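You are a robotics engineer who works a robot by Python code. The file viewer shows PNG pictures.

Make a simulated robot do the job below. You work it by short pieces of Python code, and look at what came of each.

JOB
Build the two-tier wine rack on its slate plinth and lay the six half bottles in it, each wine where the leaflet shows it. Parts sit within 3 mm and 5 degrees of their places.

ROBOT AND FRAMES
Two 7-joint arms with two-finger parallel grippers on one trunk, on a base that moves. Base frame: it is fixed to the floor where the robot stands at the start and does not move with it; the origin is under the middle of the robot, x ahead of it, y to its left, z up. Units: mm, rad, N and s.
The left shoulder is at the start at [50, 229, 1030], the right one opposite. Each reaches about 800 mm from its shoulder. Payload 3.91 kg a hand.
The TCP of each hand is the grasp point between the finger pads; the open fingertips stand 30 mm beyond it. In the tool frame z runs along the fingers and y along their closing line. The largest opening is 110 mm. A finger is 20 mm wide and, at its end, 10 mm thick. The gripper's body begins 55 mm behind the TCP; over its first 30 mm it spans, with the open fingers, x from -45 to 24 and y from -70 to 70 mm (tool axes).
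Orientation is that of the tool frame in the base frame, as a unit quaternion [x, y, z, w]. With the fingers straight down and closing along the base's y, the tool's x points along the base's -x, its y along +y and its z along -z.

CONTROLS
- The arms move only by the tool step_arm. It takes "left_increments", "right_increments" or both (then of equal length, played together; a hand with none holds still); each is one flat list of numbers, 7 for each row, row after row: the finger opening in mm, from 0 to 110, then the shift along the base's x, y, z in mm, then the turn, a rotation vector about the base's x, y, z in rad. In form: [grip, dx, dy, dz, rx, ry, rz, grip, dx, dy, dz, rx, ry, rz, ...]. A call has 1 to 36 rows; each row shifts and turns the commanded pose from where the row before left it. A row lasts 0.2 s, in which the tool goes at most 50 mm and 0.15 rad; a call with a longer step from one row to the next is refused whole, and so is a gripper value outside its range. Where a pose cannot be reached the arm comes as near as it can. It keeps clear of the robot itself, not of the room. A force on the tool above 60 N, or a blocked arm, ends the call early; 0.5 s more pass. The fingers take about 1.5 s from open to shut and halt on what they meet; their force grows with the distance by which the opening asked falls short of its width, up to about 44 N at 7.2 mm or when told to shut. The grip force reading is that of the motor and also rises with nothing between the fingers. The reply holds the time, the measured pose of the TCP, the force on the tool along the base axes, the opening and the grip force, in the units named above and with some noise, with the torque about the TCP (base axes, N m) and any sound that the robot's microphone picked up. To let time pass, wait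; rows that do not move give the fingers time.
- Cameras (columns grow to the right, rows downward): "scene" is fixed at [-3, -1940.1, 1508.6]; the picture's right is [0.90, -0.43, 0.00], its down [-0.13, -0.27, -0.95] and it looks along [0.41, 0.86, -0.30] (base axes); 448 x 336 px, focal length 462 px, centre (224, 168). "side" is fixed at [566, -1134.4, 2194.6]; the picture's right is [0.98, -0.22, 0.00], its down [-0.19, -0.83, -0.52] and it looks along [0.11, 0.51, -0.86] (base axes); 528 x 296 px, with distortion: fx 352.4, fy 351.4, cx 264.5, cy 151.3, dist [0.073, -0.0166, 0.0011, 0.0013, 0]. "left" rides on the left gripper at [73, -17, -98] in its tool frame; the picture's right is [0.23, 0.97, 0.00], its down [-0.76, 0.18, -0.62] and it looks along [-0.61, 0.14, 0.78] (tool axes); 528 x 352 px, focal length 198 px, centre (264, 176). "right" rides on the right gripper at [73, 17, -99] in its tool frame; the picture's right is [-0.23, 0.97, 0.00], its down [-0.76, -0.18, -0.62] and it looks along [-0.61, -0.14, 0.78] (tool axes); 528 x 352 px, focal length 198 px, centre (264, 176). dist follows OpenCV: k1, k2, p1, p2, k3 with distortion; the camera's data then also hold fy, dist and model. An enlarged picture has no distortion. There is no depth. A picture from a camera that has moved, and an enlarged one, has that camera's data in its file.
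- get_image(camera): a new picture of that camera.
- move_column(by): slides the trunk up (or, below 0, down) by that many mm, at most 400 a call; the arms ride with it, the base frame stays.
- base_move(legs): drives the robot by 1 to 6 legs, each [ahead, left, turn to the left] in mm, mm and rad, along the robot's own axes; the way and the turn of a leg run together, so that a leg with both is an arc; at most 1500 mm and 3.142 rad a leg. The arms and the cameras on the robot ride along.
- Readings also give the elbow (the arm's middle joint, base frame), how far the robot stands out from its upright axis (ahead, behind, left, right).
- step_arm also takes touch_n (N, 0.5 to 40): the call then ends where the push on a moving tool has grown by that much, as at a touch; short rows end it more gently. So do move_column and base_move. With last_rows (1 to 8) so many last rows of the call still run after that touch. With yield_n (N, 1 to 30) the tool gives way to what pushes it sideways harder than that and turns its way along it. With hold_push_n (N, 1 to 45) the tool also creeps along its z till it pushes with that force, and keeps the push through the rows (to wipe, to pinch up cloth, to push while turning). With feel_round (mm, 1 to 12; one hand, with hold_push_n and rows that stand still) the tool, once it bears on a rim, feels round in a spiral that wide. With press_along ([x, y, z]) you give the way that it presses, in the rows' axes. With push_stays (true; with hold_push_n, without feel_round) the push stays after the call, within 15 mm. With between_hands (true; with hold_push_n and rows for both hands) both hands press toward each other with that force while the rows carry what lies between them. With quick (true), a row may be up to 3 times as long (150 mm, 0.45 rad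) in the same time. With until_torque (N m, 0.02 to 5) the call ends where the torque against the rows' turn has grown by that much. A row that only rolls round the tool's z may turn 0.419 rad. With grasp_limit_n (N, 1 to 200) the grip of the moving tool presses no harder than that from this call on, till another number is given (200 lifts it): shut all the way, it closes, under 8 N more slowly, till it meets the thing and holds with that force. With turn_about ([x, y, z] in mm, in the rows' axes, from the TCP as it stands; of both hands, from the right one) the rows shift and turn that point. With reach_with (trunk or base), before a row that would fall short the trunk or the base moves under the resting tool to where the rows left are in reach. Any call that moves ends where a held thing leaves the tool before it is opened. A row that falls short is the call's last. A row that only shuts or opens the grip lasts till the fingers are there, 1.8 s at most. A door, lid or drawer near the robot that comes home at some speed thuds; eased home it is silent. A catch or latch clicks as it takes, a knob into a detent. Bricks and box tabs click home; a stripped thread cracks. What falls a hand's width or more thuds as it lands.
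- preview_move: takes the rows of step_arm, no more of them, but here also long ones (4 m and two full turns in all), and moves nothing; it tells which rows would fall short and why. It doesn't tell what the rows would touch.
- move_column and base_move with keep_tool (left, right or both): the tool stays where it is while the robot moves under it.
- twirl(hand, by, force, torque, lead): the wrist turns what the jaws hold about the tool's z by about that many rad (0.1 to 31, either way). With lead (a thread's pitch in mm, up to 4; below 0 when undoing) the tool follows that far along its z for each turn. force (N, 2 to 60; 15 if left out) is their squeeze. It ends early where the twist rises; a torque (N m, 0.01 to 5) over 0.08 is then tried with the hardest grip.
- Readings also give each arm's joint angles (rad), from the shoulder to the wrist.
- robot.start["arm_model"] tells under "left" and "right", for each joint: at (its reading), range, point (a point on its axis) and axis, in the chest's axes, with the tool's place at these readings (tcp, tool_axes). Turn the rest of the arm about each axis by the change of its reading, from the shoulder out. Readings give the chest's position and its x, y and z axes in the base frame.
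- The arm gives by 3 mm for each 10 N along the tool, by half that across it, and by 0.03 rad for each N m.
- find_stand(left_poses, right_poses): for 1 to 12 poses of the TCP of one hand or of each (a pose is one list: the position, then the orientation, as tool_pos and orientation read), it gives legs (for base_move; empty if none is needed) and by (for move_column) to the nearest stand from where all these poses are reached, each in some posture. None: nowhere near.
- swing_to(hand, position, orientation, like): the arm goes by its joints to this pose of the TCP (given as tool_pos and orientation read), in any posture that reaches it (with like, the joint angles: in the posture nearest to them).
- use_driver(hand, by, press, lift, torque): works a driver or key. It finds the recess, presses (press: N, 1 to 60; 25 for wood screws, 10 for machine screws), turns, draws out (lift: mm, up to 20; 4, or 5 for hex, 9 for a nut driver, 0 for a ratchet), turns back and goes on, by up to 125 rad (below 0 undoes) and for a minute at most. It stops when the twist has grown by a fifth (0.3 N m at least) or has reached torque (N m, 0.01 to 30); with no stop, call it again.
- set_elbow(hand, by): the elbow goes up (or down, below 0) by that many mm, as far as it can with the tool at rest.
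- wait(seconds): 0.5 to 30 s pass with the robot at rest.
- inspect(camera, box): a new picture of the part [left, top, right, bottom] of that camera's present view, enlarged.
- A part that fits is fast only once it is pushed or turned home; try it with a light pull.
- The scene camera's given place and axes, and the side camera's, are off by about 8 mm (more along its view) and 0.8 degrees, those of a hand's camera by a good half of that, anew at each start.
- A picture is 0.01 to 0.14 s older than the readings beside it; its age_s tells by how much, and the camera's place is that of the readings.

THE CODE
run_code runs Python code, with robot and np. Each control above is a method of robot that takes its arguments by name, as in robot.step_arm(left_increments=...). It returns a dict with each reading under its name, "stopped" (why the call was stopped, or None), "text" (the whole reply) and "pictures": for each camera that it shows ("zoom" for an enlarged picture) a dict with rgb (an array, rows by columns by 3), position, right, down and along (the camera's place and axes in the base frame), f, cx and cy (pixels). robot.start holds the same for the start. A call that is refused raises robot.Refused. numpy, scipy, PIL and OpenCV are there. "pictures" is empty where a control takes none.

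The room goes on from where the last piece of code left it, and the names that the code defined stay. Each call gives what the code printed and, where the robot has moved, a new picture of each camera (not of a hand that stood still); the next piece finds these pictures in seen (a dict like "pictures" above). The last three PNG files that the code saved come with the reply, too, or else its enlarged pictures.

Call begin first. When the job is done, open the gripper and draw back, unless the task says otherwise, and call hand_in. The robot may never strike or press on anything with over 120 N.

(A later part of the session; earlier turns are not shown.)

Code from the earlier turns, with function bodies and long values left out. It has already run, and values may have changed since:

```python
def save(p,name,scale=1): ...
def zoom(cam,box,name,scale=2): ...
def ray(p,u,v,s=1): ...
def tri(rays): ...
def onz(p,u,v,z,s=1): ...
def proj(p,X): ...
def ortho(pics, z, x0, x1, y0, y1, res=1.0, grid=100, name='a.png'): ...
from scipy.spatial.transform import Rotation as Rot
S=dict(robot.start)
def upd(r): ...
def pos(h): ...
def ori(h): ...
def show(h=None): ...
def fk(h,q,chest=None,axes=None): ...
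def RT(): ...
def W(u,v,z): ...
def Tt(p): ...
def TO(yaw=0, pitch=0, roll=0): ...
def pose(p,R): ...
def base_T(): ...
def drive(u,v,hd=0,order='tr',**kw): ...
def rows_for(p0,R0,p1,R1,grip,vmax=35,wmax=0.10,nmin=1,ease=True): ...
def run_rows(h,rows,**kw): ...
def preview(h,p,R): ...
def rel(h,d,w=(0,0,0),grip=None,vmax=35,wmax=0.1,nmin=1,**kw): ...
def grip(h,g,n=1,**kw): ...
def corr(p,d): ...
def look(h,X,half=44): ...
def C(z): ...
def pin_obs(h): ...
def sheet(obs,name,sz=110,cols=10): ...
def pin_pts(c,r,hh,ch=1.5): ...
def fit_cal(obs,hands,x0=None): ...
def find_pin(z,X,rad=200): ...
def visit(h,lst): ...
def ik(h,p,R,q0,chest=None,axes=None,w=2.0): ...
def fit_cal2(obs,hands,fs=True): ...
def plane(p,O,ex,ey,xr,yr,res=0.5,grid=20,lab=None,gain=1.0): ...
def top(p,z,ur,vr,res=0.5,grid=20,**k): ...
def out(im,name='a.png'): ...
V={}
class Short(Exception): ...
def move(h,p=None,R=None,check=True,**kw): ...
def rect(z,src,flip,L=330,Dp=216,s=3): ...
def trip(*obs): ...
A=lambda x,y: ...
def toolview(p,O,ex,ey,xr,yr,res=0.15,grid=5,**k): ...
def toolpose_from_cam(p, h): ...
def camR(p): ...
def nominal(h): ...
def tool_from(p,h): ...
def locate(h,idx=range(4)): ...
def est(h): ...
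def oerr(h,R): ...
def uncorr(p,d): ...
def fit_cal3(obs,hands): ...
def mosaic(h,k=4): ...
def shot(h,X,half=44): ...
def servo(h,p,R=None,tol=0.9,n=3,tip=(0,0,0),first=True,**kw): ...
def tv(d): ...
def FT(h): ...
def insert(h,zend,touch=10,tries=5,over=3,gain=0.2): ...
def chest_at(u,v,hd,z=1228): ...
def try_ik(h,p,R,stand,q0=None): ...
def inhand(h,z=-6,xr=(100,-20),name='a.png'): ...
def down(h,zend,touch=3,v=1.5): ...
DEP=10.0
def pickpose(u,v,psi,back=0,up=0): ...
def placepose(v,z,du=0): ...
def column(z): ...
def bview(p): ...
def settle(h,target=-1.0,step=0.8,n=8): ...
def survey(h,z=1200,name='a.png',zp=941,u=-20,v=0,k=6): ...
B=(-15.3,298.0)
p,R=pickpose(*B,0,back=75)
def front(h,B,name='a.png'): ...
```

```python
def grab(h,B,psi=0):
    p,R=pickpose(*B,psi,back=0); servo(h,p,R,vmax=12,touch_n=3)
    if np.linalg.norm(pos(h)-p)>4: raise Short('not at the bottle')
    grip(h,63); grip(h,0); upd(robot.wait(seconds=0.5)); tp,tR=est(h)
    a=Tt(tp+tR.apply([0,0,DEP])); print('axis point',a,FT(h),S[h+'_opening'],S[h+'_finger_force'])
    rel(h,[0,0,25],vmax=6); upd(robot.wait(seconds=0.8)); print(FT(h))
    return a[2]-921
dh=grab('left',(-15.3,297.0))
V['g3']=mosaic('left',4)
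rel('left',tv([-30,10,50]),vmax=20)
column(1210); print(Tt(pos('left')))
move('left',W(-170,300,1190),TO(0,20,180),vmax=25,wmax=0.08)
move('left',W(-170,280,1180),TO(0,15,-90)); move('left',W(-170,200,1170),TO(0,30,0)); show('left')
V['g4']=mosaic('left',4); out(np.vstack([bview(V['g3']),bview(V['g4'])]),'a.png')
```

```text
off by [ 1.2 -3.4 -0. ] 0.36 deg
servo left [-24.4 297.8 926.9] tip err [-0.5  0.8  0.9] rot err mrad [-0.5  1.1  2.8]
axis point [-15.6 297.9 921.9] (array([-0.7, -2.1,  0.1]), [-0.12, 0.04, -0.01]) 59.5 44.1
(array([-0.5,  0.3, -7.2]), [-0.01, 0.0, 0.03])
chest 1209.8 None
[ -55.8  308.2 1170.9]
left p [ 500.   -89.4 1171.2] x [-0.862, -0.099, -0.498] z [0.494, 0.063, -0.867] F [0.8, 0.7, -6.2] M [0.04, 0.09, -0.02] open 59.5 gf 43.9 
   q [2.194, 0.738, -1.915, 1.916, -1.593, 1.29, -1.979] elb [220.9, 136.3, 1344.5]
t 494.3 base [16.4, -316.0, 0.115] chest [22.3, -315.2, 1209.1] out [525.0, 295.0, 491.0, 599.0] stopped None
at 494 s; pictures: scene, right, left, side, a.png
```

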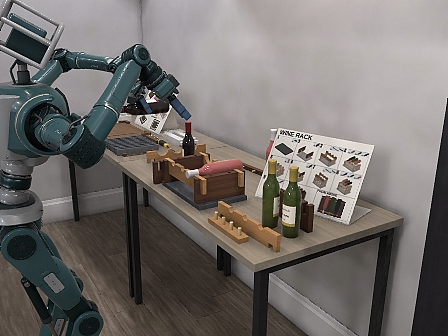

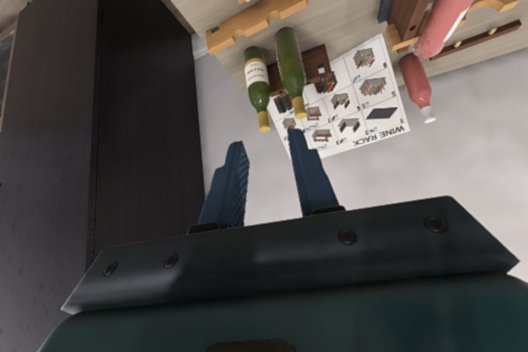

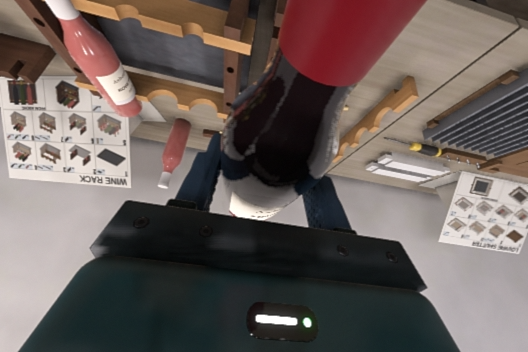

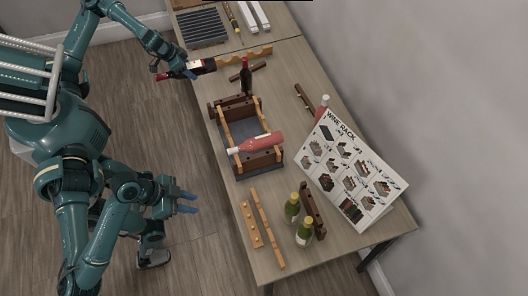

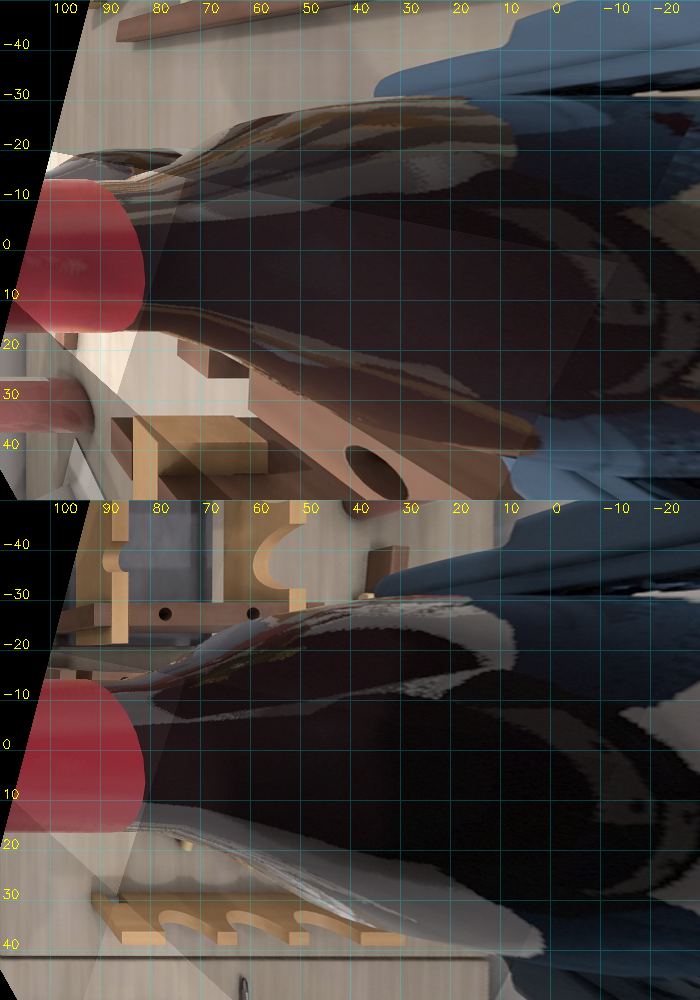

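```python
def lay1(h,v,z0,du):
    p,R=placepose(v,z0+110,du); move(h,p,R,vmax=25)
    p,R=placepose(v,z0+45,du); servo(h,p,R,vmax=15)
    p,R=placepose(v,z0+16,du); st=down(h,p[2],touch=4,v=4)
    if st: raise Short('touched early')
    servo(h,p,R,first=False,tol=0.7)
    p,R=placepose(v,z0+4,du); st=down(h,p[2],touch=4,v=2)
    return st
drive(-540,-60,0)
lay1('left',84.5+0.5,941,-2.0)
save(look('scene',W(0,85,945),48),'b.png',2)
```

```text
base [-537.4  -60.6   -0.2] None
  off by [-0.8  3.1 -0.7] 0.35 deg
  off by [ 1.2 -2.4  1.7] 0.34 deg
servo left [ 18.2  85.4 995.5] tip err [0.  0.4 0.8] rot err mrad [ 1.6 -4.6 -2.3]
 at [ 17.   85.2 966.8] F (array([-0.1,  0.1, -6.3]), [0.04, 0.13, -0.01]) (array([ 0.4,  0.8, -6.9]), [-0.0, 0.07, -0.01])
servo left [ 17.9  83.5 965.9] tip err [-0.3 -1.5  0.3] rot err mrad [2.5 1.7 1.4]
 at [ 18.1  85.3 953.2] F (array([-0.9, -0.1, -5.9]), [0.02, 0.11, 0.0]) (array([ 0.3, -0. , -5.9]), [-0.02, 0.09, -0.04])
at 512 s; pictures: scene, right, left, side, b.png
```

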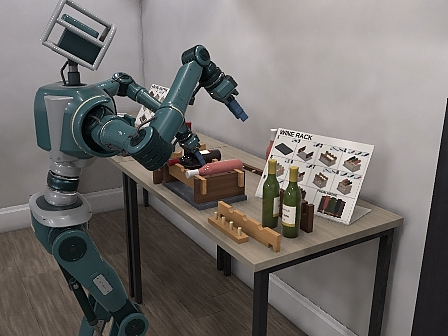

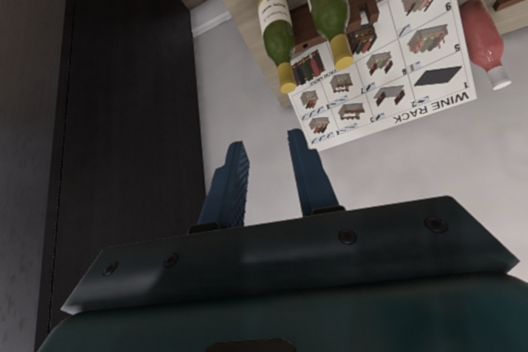

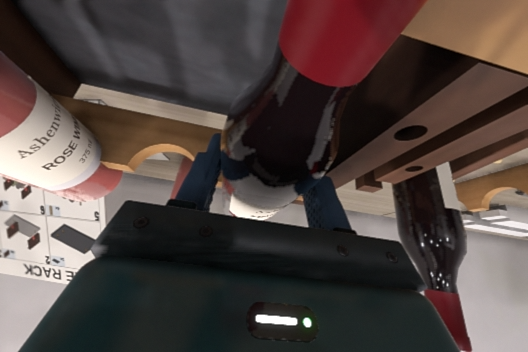

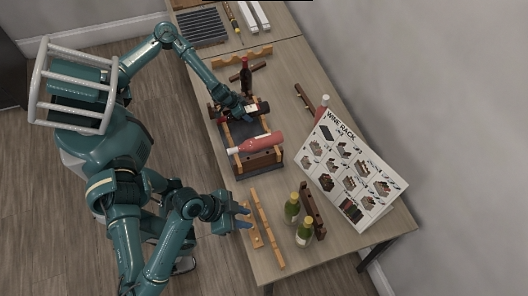

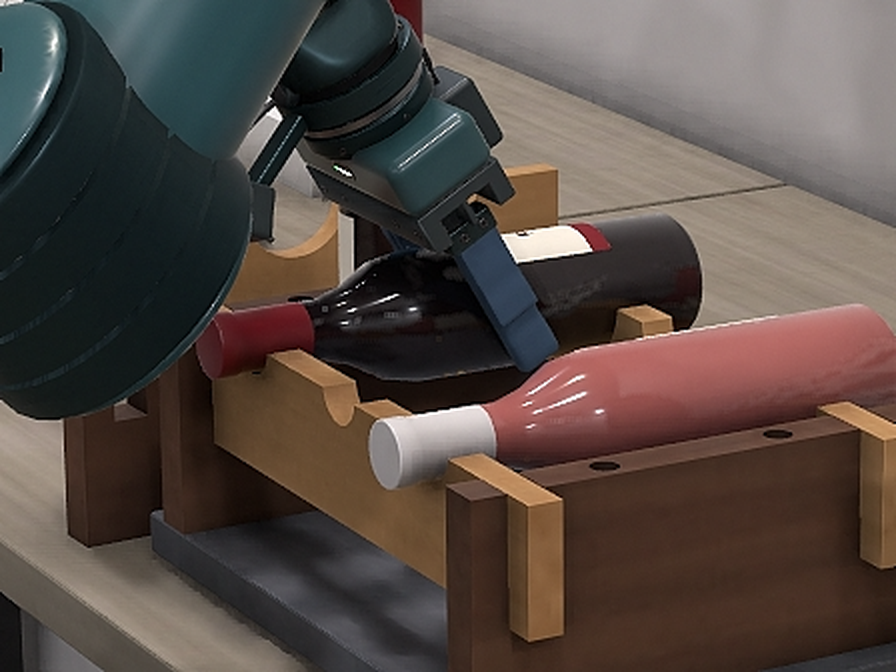

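```python
def lay2(h):
    if not settle(h,n=12): raise Short('no support')
    grip(h,64.5); upd(robot.wait(seconds=0.8)); print(S[h+'_opening'],FT(h))
    rel(h,ori(h).apply([0,0,-25]),vmax=5); print(FT(h))
    rel(h,ori(h).apply([0,0,-60]),vmax=20)
lay2('left')
V['t']=survey('left',1150,u=-50,v=30)
```

```text
[ 23.2  85.3 944.7] [ 0.4 -0.9 -6.3] [-0.03, 0.08, 0.0]
   [ 23.8  84.8 944.4] [ 0.7 -0.5 -6.2] [-0.02, 0.07, 0.02]
   [ 23.9  86.3 942.7] [ 0.1  0.7 -6.1] [-0.06, 0.12, -0.04]
   [ 23.5  85.5 942.3] [ 2.3 -0.1 -3.1] [-0.03, 0.1, -0.03]
   [ 23.4  85.4 942.3] [1.2 2.3 0. ] [0.02, 0.08, -0.04]
64.4 (array([ 0.5,  0.9, -0.7]), [0.04, -0.01, 0.03])
(array([0.8, 0.7, 0.2]), [0.01, -0.0, -0.02])
cam [-121.4   13.3 1261. ]
at 526 s; pictures: scene, left, side, a.png
```

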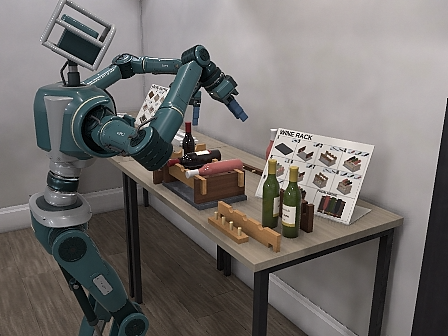

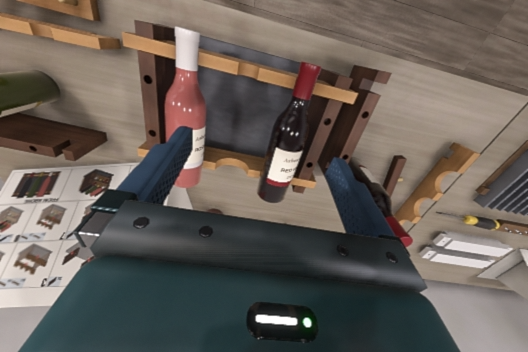

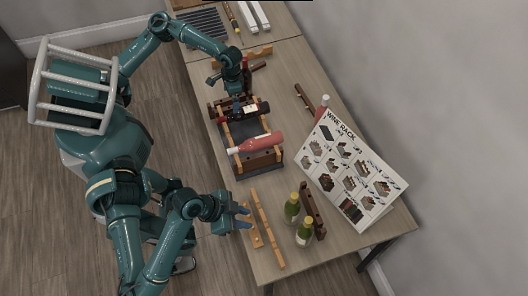

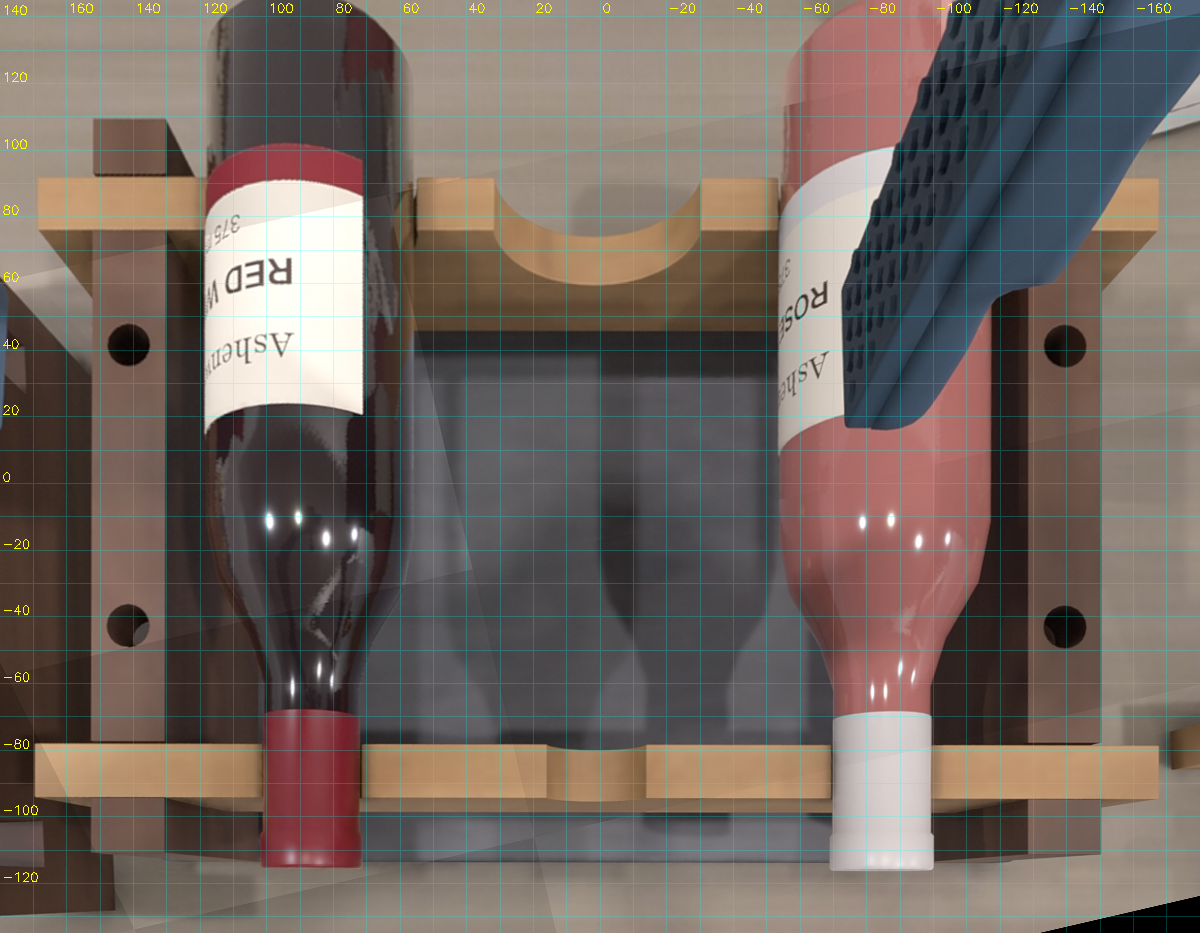

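```python
def park(h,up=60):
    u,v,hd=base_T(); s=1 if h=='left' else -1
    d=Rot.from_euler('z',hd,degrees=True).apply([375,s*430,0])
    move(h,W(u+d[0],v+d[1],S['chest position'][2]+up),TO(hd+s*10,40))
move('left',W(-100,200,1220),TO(0,20)); park('left')
move('right',W(-80,-440,1200),TO(-20,10),grip=82); move('right',W(-20,-440,1190),TO(-100,0)); move('right',W(10,-430,1180),TO(-180,0)); upd(robot.wait(seconds=0.6)); show('right')
V['t']=mosaic('right',4)
out(top(V['t'],1060,(0,110),(-540,-350),0.18,10),'a.png'); out(top(V['t'],866,(-140,-30),(-590,-210),0.3,10),'b.png'); print(Tt(V['t']['position']))
V['w1']=V['t']
```

```text
right p [ 748.5 -694.7 1180.9] x [0.993, 0.114, -0.002] z [-0.002, 0.002, -1.0] F [-0.2, 0.0, -0.1] M [0.01, 0.01, -0.01] open 82.2 gf 0.0 
   q [2.105, 0.78, -1.976, 1.119, -1.229, 1.723, 0.286] elb [468.3, -793.6, 1314.3]
t 539.1 base [164.7, -390.3, 0.111] chest [167.4, -390.9, 1206.3] out [644.0, 295.0, 599.0, 502.0] stopped None
[  79.1 -446.1 1273.4]
at 539 s; pictures: scene, right, left, side, a.png, b.png
```

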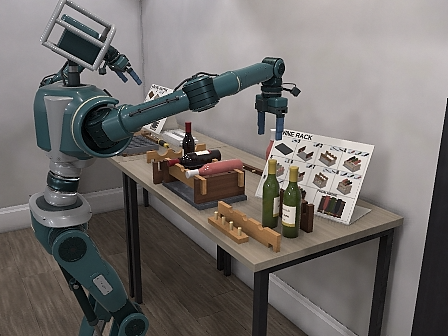

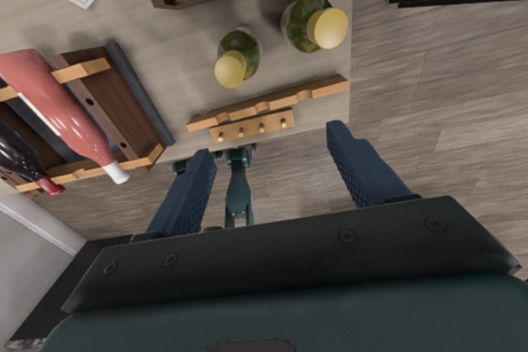

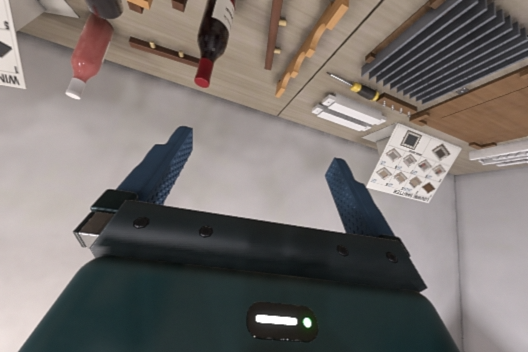

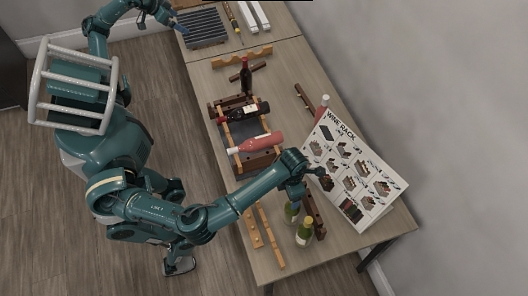

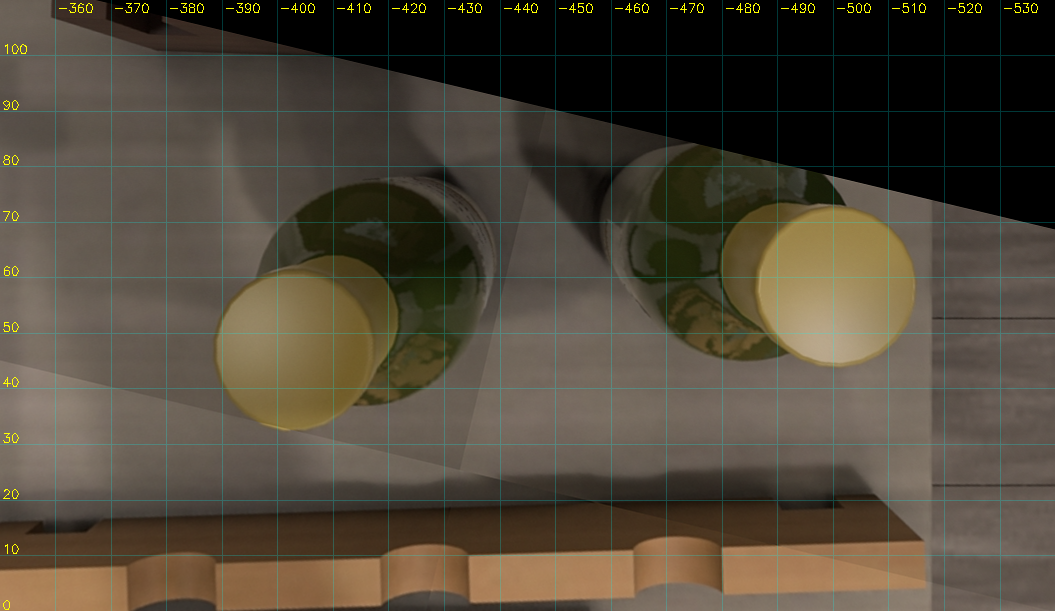

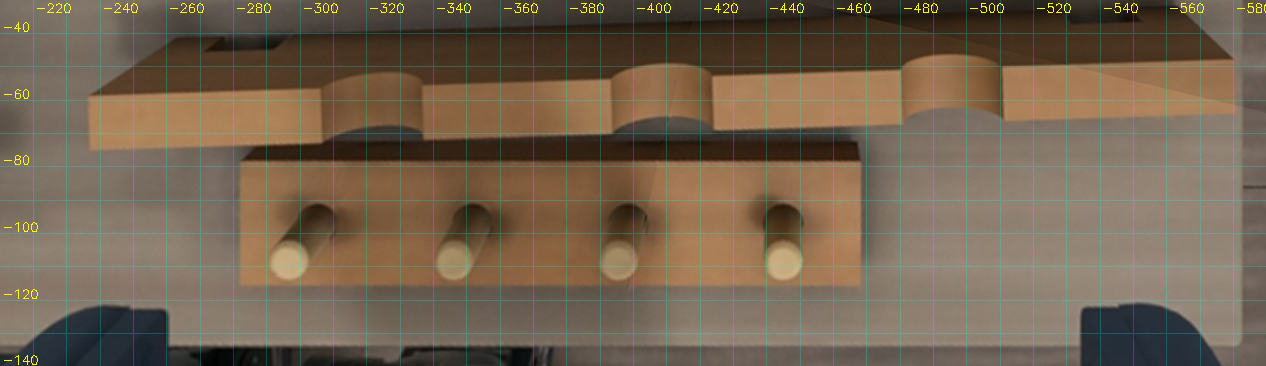

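```python
move('right',W(-90,-403,1200),TO(-180,0))
drive(-610,-134,0); print(Tt(pos('left')),Tt(pos('right')))
move('right',W(-160,-403,1200),TO(0,20,180))
column(1040); print(Tt(pos('left')),Tt(pos('right')))
B=(46.8,-403.1)
p,R=pickpose(*B,0,back=130,up=60); move('right',p,R)
p,R=pickpose(*B,0,back=110,up=15); move('right',p,R,vmax=20)
p,R=pickpose(*B,0,back=75); servo('right',p,R,vmax=20); show('right')
V['t']=front('right',B)
```

```text
off by [-2.8  2.4 -1.7] 0.26 deg
base [-609.9 -128.4    0.1] None
[-235.3  298.3 1269. ] [-162.8 -470.8 1199.7]
chest 1041.0 None
[-235.8  299.9 1104.4] [-159.2 -402.5 1032.1]
servo right [ -36.2 -402.7  926.3] tip err [0.6 0.4 0.3] rot err mrad [-0.1  2.5  1.5]
right p [ 701.3 -671.6  925.7] x [0.499, 0.059, 0.865] z [0.859, 0.101, -0.502] F [-1.0, 0.9, 0.4] M [-0.01, 0.01, 0.0] open 82.2 gf 0.0 
   q [1.902, 1.052, -2.037, 2.012, -2.569, 0.892, 1.433] elb [370.5, -929.8, 1087.1]
t 552.4 base [99.7, -466.0, 0.116] chest [102.7, -469.6, 1040.7] out [603.0, 295.0, 599.0, 559.0] stopped None
cam [ -81.9 -418.  1035.4]
at 552 s; pictures: scene, right, left, side, a.png
```

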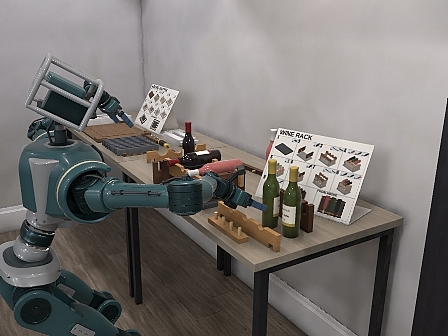

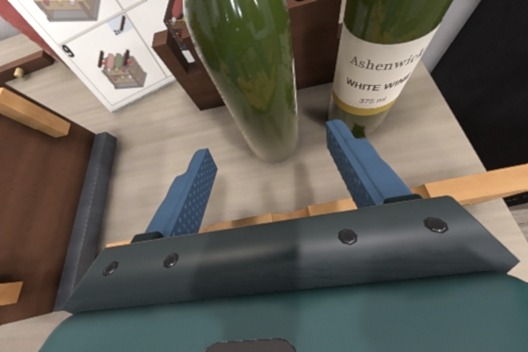

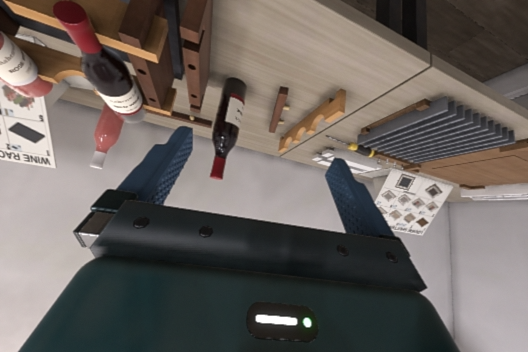

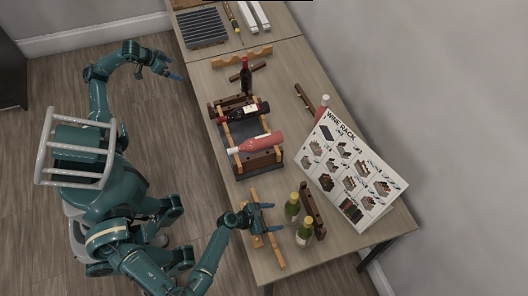

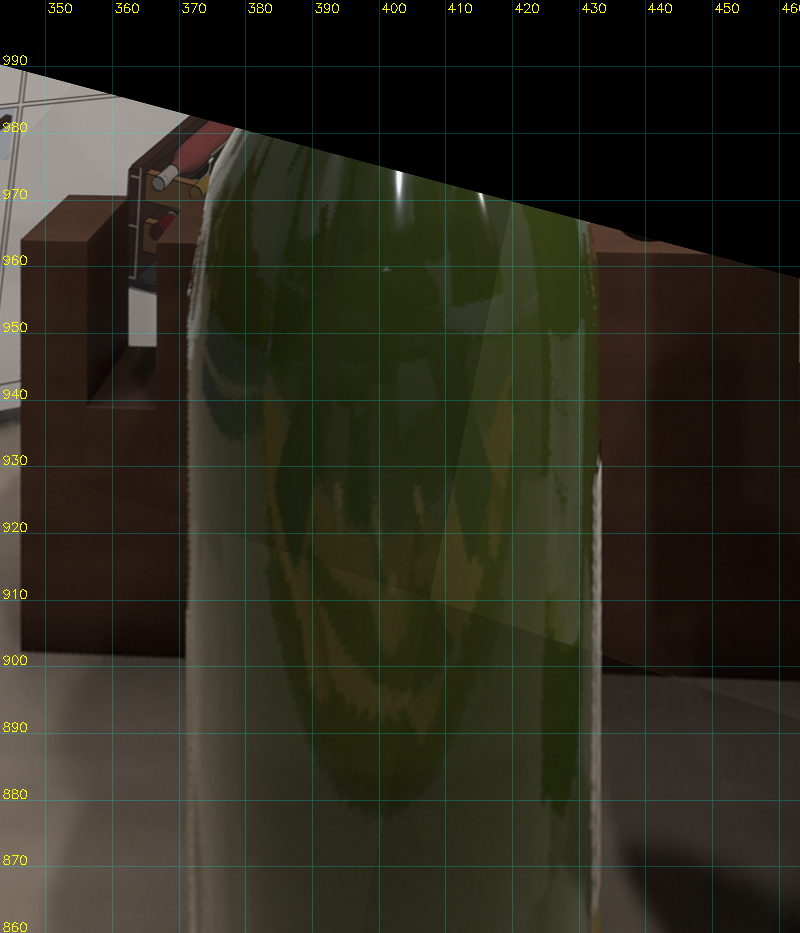

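```python
dh=grab('right',(46.8,-403.0))
V['g5']=mosaic('right',4)
rel('right',tv([-30,10,50]),vmax=20)
column(1210); print(Tt(pos('right')))
move('right',W(-110,-380,1190),TO(0,20,180),vmax=25,wmax=0.08)
move('right',W(-110,-350,1180),TO(0,15,90)); move('right',W(-110,-280,1170),TO(0,30,0)); show('right')
V['g6']=mosaic('right',4); out(np.vstack([bview(V['g5']),bview(V['g6'])]),'a.png')
```

```text
off by [-0.3  2.1 -2.4] 0.34 deg
servo right [  37.2 -402.9  925.8] tip err [-1.   0.1 -0.2] rot err mrad [ 2.3 -3.2 -1.7]
axis point [  45.9 -402.2  921. ] (array([-2.2,  0.1,  0.4]), [0.02, 0.03, -0.01]) 59.1 44.0
(array([-0.7, -0.5, -6.7]), [-0.01, 0.05, 0.01])
chest 1210.6 None
[   7.4 -391.2 1169.4]
right p [ 614.4 -558.4 1170.1] x [-0.861, -0.099, -0.499] z [0.496, 0.055, -0.866] F [-0.3, -0.1, -6.8] M [0.0, 0.07, -0.01] open 59.1 gf 44.3 
   q [2.121, 0.698, -1.827, 1.913, -1.635, 1.342, -1.922] elb [414.5, -852.2, 1335.6]
t 577.9 base [99.7, -466.0, 0.116] chest [102.6, -468.5, 1210.9] out [523.0, 295.0, 599.0, 478.0] stopped None
at 578 s; pictures: scene, right, left, side, a.png
```

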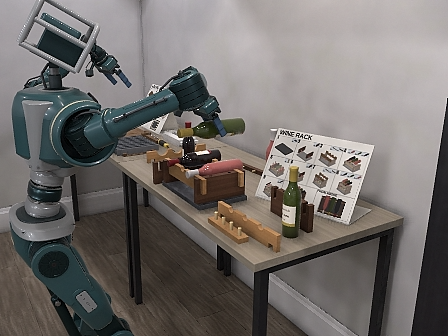

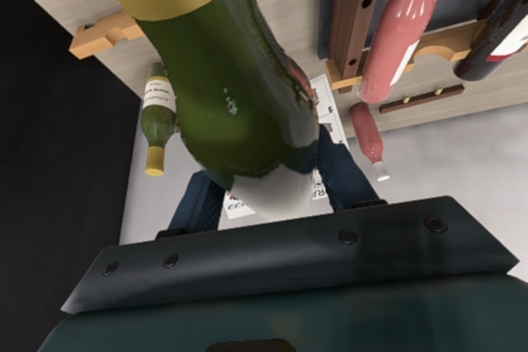

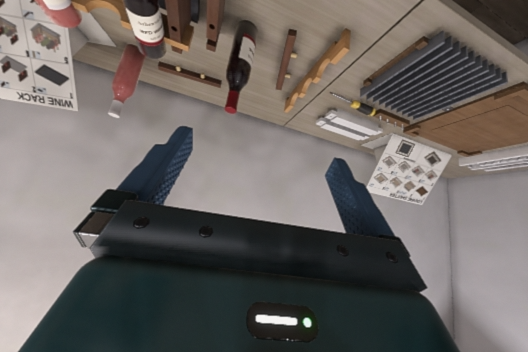

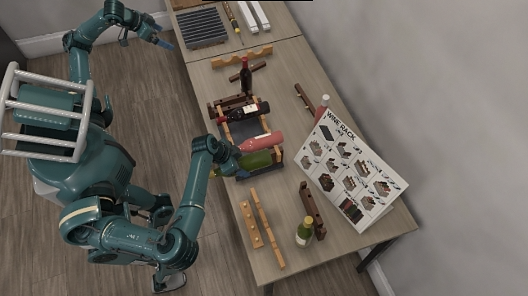

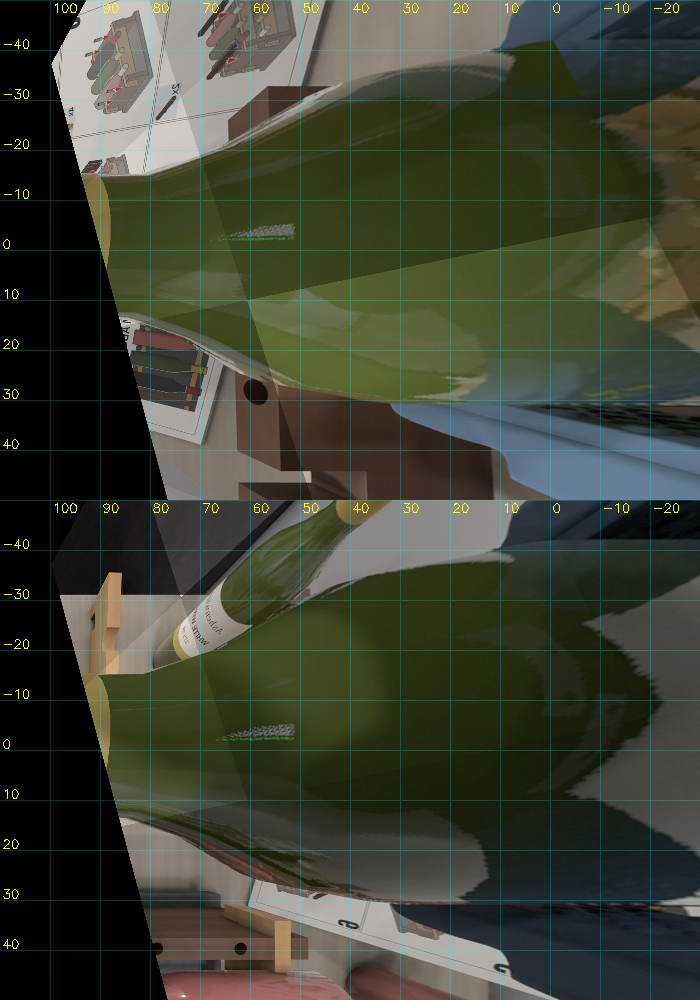

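```python
drive(-530,0,0)
lay1('right',0.6,941,-0.3)
save(look('scene',W(0,0,945),48),'b.png',2)
```

```text
base [-528.7   -3.3    0.4] None
servo right [ 20.6  -0.6 994. ] tip err [ 0.7 -1.2 -0.6] rot err mrad [-2.6 -0.1 -0.2]
 at [ 19.8   0.4 967.8] F (array([-0.8, -0.4, -7. ]), [-0.0, 0.07, -0.03]) (array([-0.3,  0.4, -6.4]), [0.0, 0.11, -0.01])
servo right [ 20.3   0.2 964.4] tip err [ 0.4 -0.4 -1.3] rot err mrad [-1.9  0.  -0.6]
 at [ 19.5   0.8 954.7] F (array([ 0.3, -0.1, -6.4]), [0.01, 0.07, 0.01]) (array([-0.4,  0.4, -6.6]), [0.03, 0.12, -0.01])
at 597 s; pictures: scene, right, left, side, b.png
```

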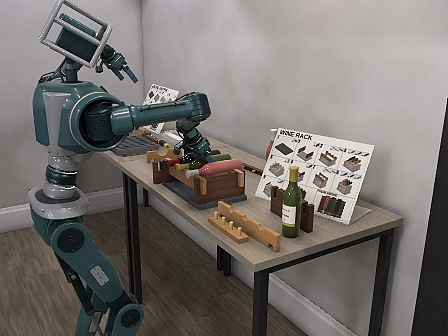

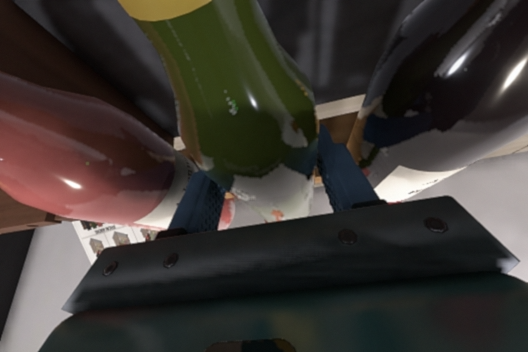

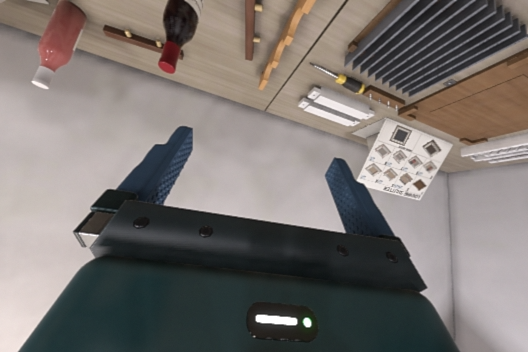

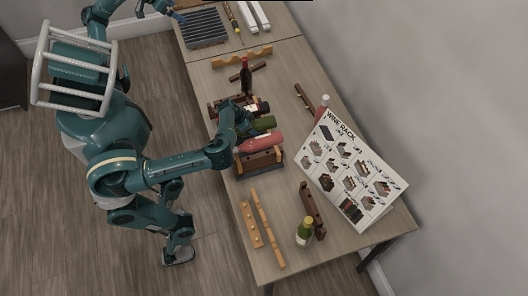

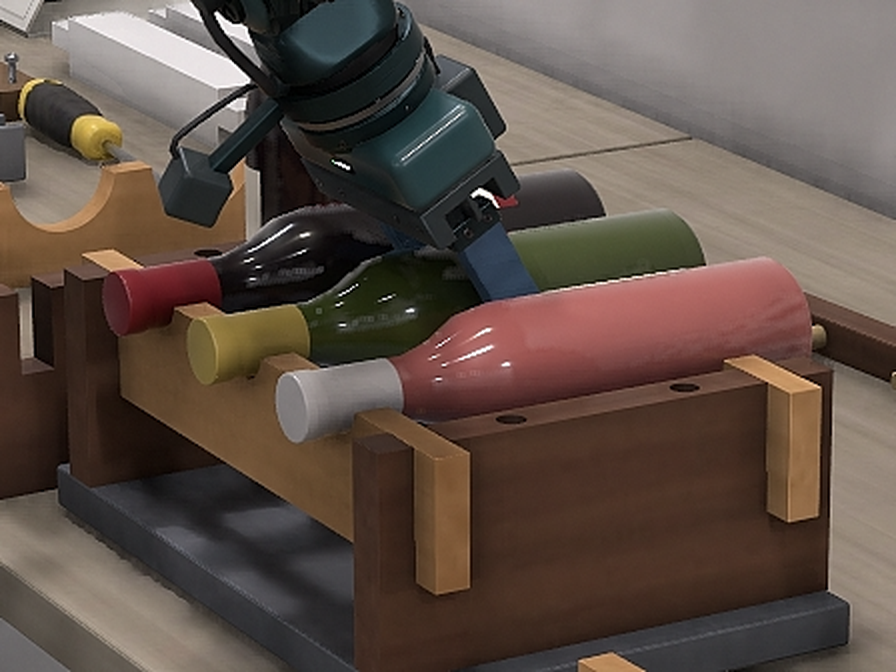

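```python
lay2('right')
V['t']=survey('right',1170,u=-50,v=-10)
```

```text
[ 24.5   0.8 946. ] [-0.6 -0.3 -7.2] [0.01, 0.1, 0.02]
   [ 25.    0.1 944.8] [-0.1 -0.5 -6.8] [-0.01, 0.1, -0.02]
   [ 24.5   0.1 943.9] [ 0.3 -0.  -6.2] [-0.02, 0.06, 0.0]
   [ 24.7   0.1 943.9] [-0.7 -0.5 -3.8] [-0.01, 0.05, -0.01]
   [ 24.6   0.1 943.9] [ 1.9 -0.8 -0.1] [0.0, -0.06, -0.1]
64.6 (array([ 0.1,  0.1, -1.4]), [0.01, 0.03, 0.01])
(array([-0.6, -0. ,  0.4]), [0.01, 0.03, 0.0])
  off by [ 1.5 -3.5  1.8] 0.5 deg
cam [-110.1    1.5 1271.2]
at 610 s; pictures: scene, right, side, a.png
```

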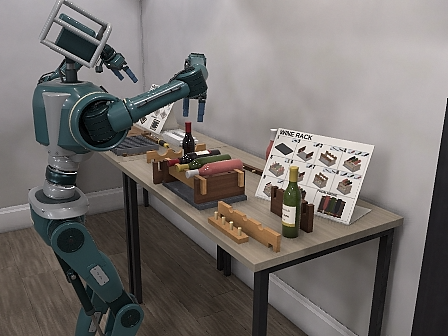

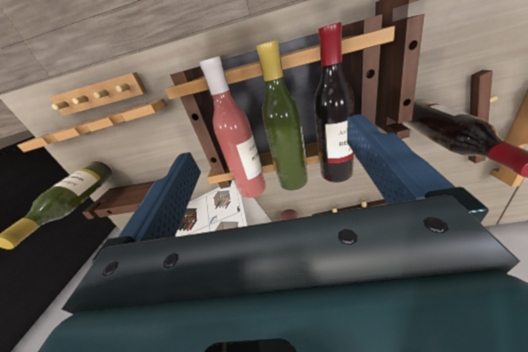

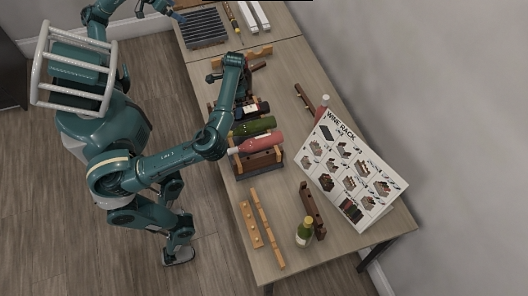

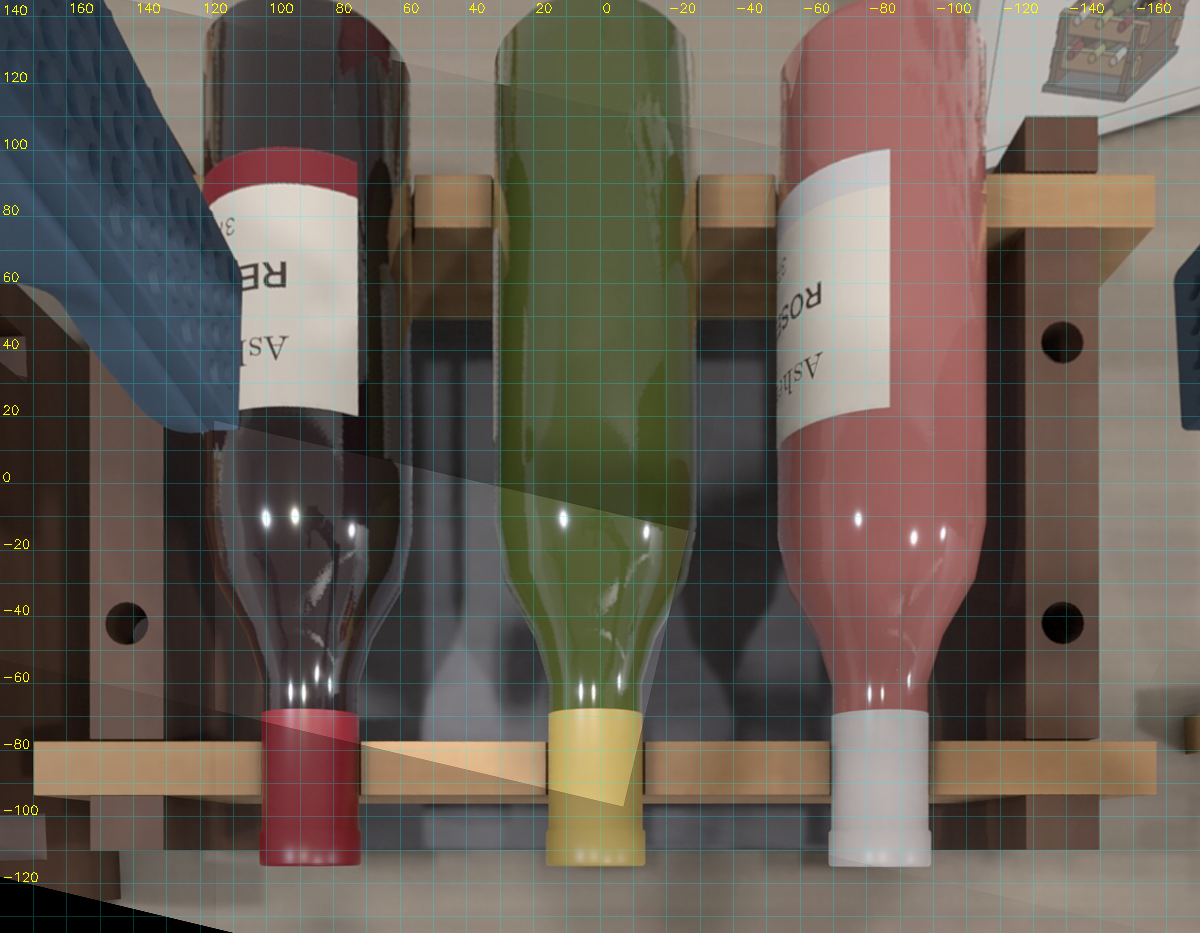

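```python
move('right',W(-110,-250,1160),TO(0,0),grip=26)
drive(-440,10,0)
move('right',W(-90,-370,1130),TO(0,0)); move('right',W(-100,-370,960),TO(0,0)); upd(robot.wait(seconds=0.6)); show('right')
V['d1']=mosaic('right',4)
move('right',W(-45,-370,960),TO(0,0)); upd(robot.wait(seconds=0.6))
V['d2']=mosaic('right',4)
out(np.vstack([top(V[k],862,(-130,-75),(-470,-275),0.16,10) for k in ['d1','d2']]),'a.png')
for k in ['d1','d2']: print(Tt(V[k]['position']))
```

```text
base [-438.3   15.1    0.4] None
  off by [0.9 2.3 2.3] 0.23 deg
right p [ 635.2 -645.   962.8] x [-0.993, -0.114, 0.004] z [-0.004, -0.0, -1.0] F [-0.3, 0.2, 0.9] M [-0.01, 0.01, -0.01] open 26.1 gf 0.1 
   q [1.599, 1.513, -1.805, 2.129, -1.679, 1.398, -2.512] elb [403.1, -832.1, 1206.6]
t 617.4 base [254.6, -303.3, 0.121] chest [254.4, -307.5, 1211.3] out [409.0, 295.0, 599.0, 599.0] stopped None
[-168.5 -354.3 1056.9]
[-115.2 -356.3 1054.1]
at 619 s; pictures: scene, right, left, side, a.png
```

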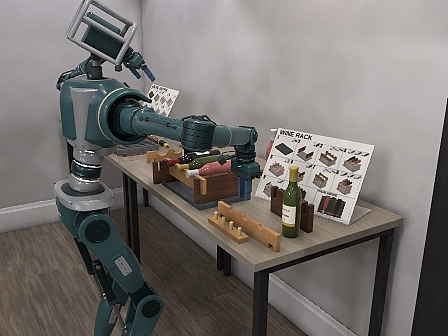

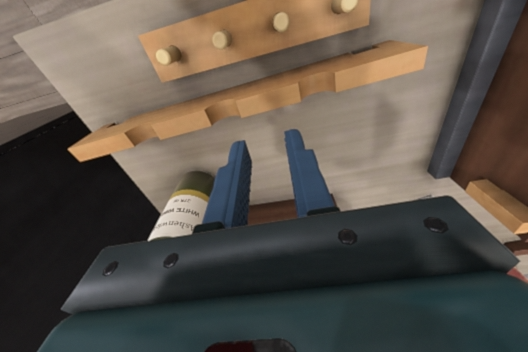

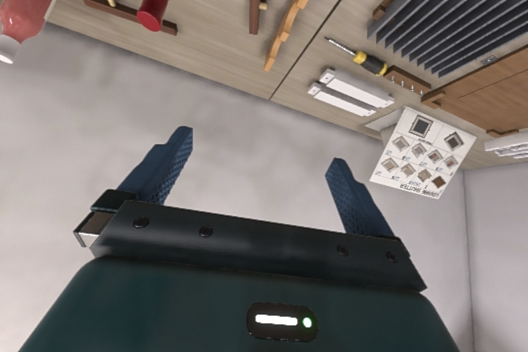

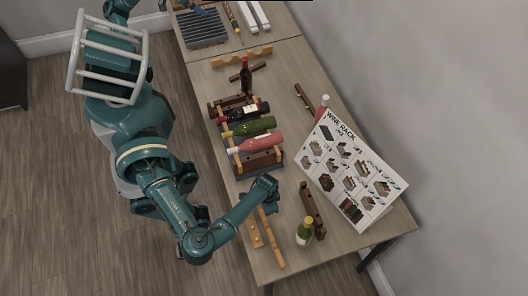

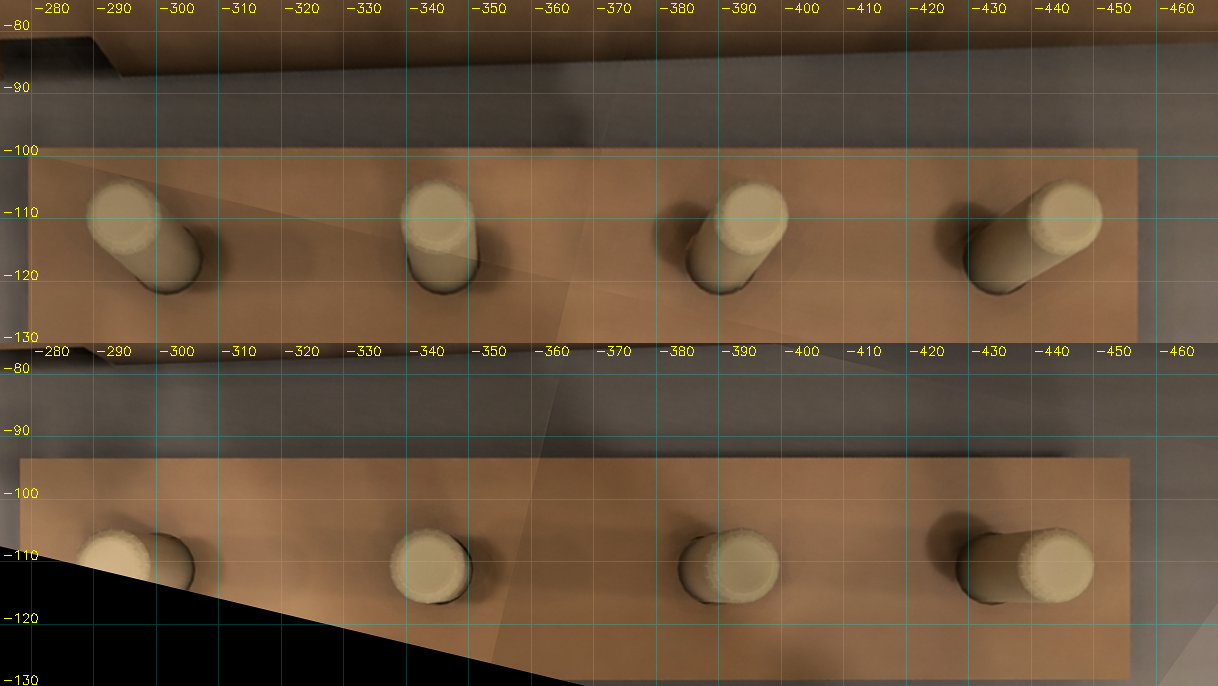

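```python
DOW=[(-110.5,-294.3),(-110.5,-344.4),(-110.5,-394.5),(-110.5,-444.5)]
def pick_dowel(i):
    u,v=DOW[i]
    move('right',W(u,v,max(pos('right')[2],960)),TO(0,0),grip=26)
    servo('right',W(u,v,905),TO(0,0),tip=(0,0,25),tol=0.8)
    servo('right',W(u,v,879),TO(0,0),tip=(0,0,25),vmax=8,touch_n=3,tol=0.8)
    grip('right',0); upd(robot.wait(seconds=0.5)); print(S['right_opening'],FT('right'))
    rel('right',[0,0,24],vmax=4); print(FT('right')); rel('right',[0,0,40],vmax=20); upd(robot.wait(seconds=0.5))
    p=shot('right',pos('right')+ori('right').apply([0,0,25]),44)
    out(np.hstack([toolview(p,[0,0,16],[1,0,0],[0,1,0],(40,-15),(-15,15),res=0.08,gain=1.5),toolview(p,[0,0,56],[1,0,0],[0,1,0],(20,-15),(-15,15),res=0.08,gain=1.5)]),'a.png')
    return p
V['t']=pick_dowel(0); save(look('scene',pos('right')-[0,0,30],30),'b.png',2)
```

```text
servo right [-110.4 -294.1  904.8] tip err [ 0.3  0.3 -0.2] rot err mrad [ 2.7 -5.3 -0.4]
servo right [-110.6 -294.6  879.2] tip err [-0.1 -0.4  0.2] rot err mrad [-3.  -1.2 -1.5]
10.6 (array([ 0.4, -0.2,  0. ]), [-0.01, -0.01, 0.0])
(array([ 0.1, -0.2, -0.5]), [0.01, -0.01, -0.03])
at 633 s; pictures: scene, right, side, a.png, b.png
```

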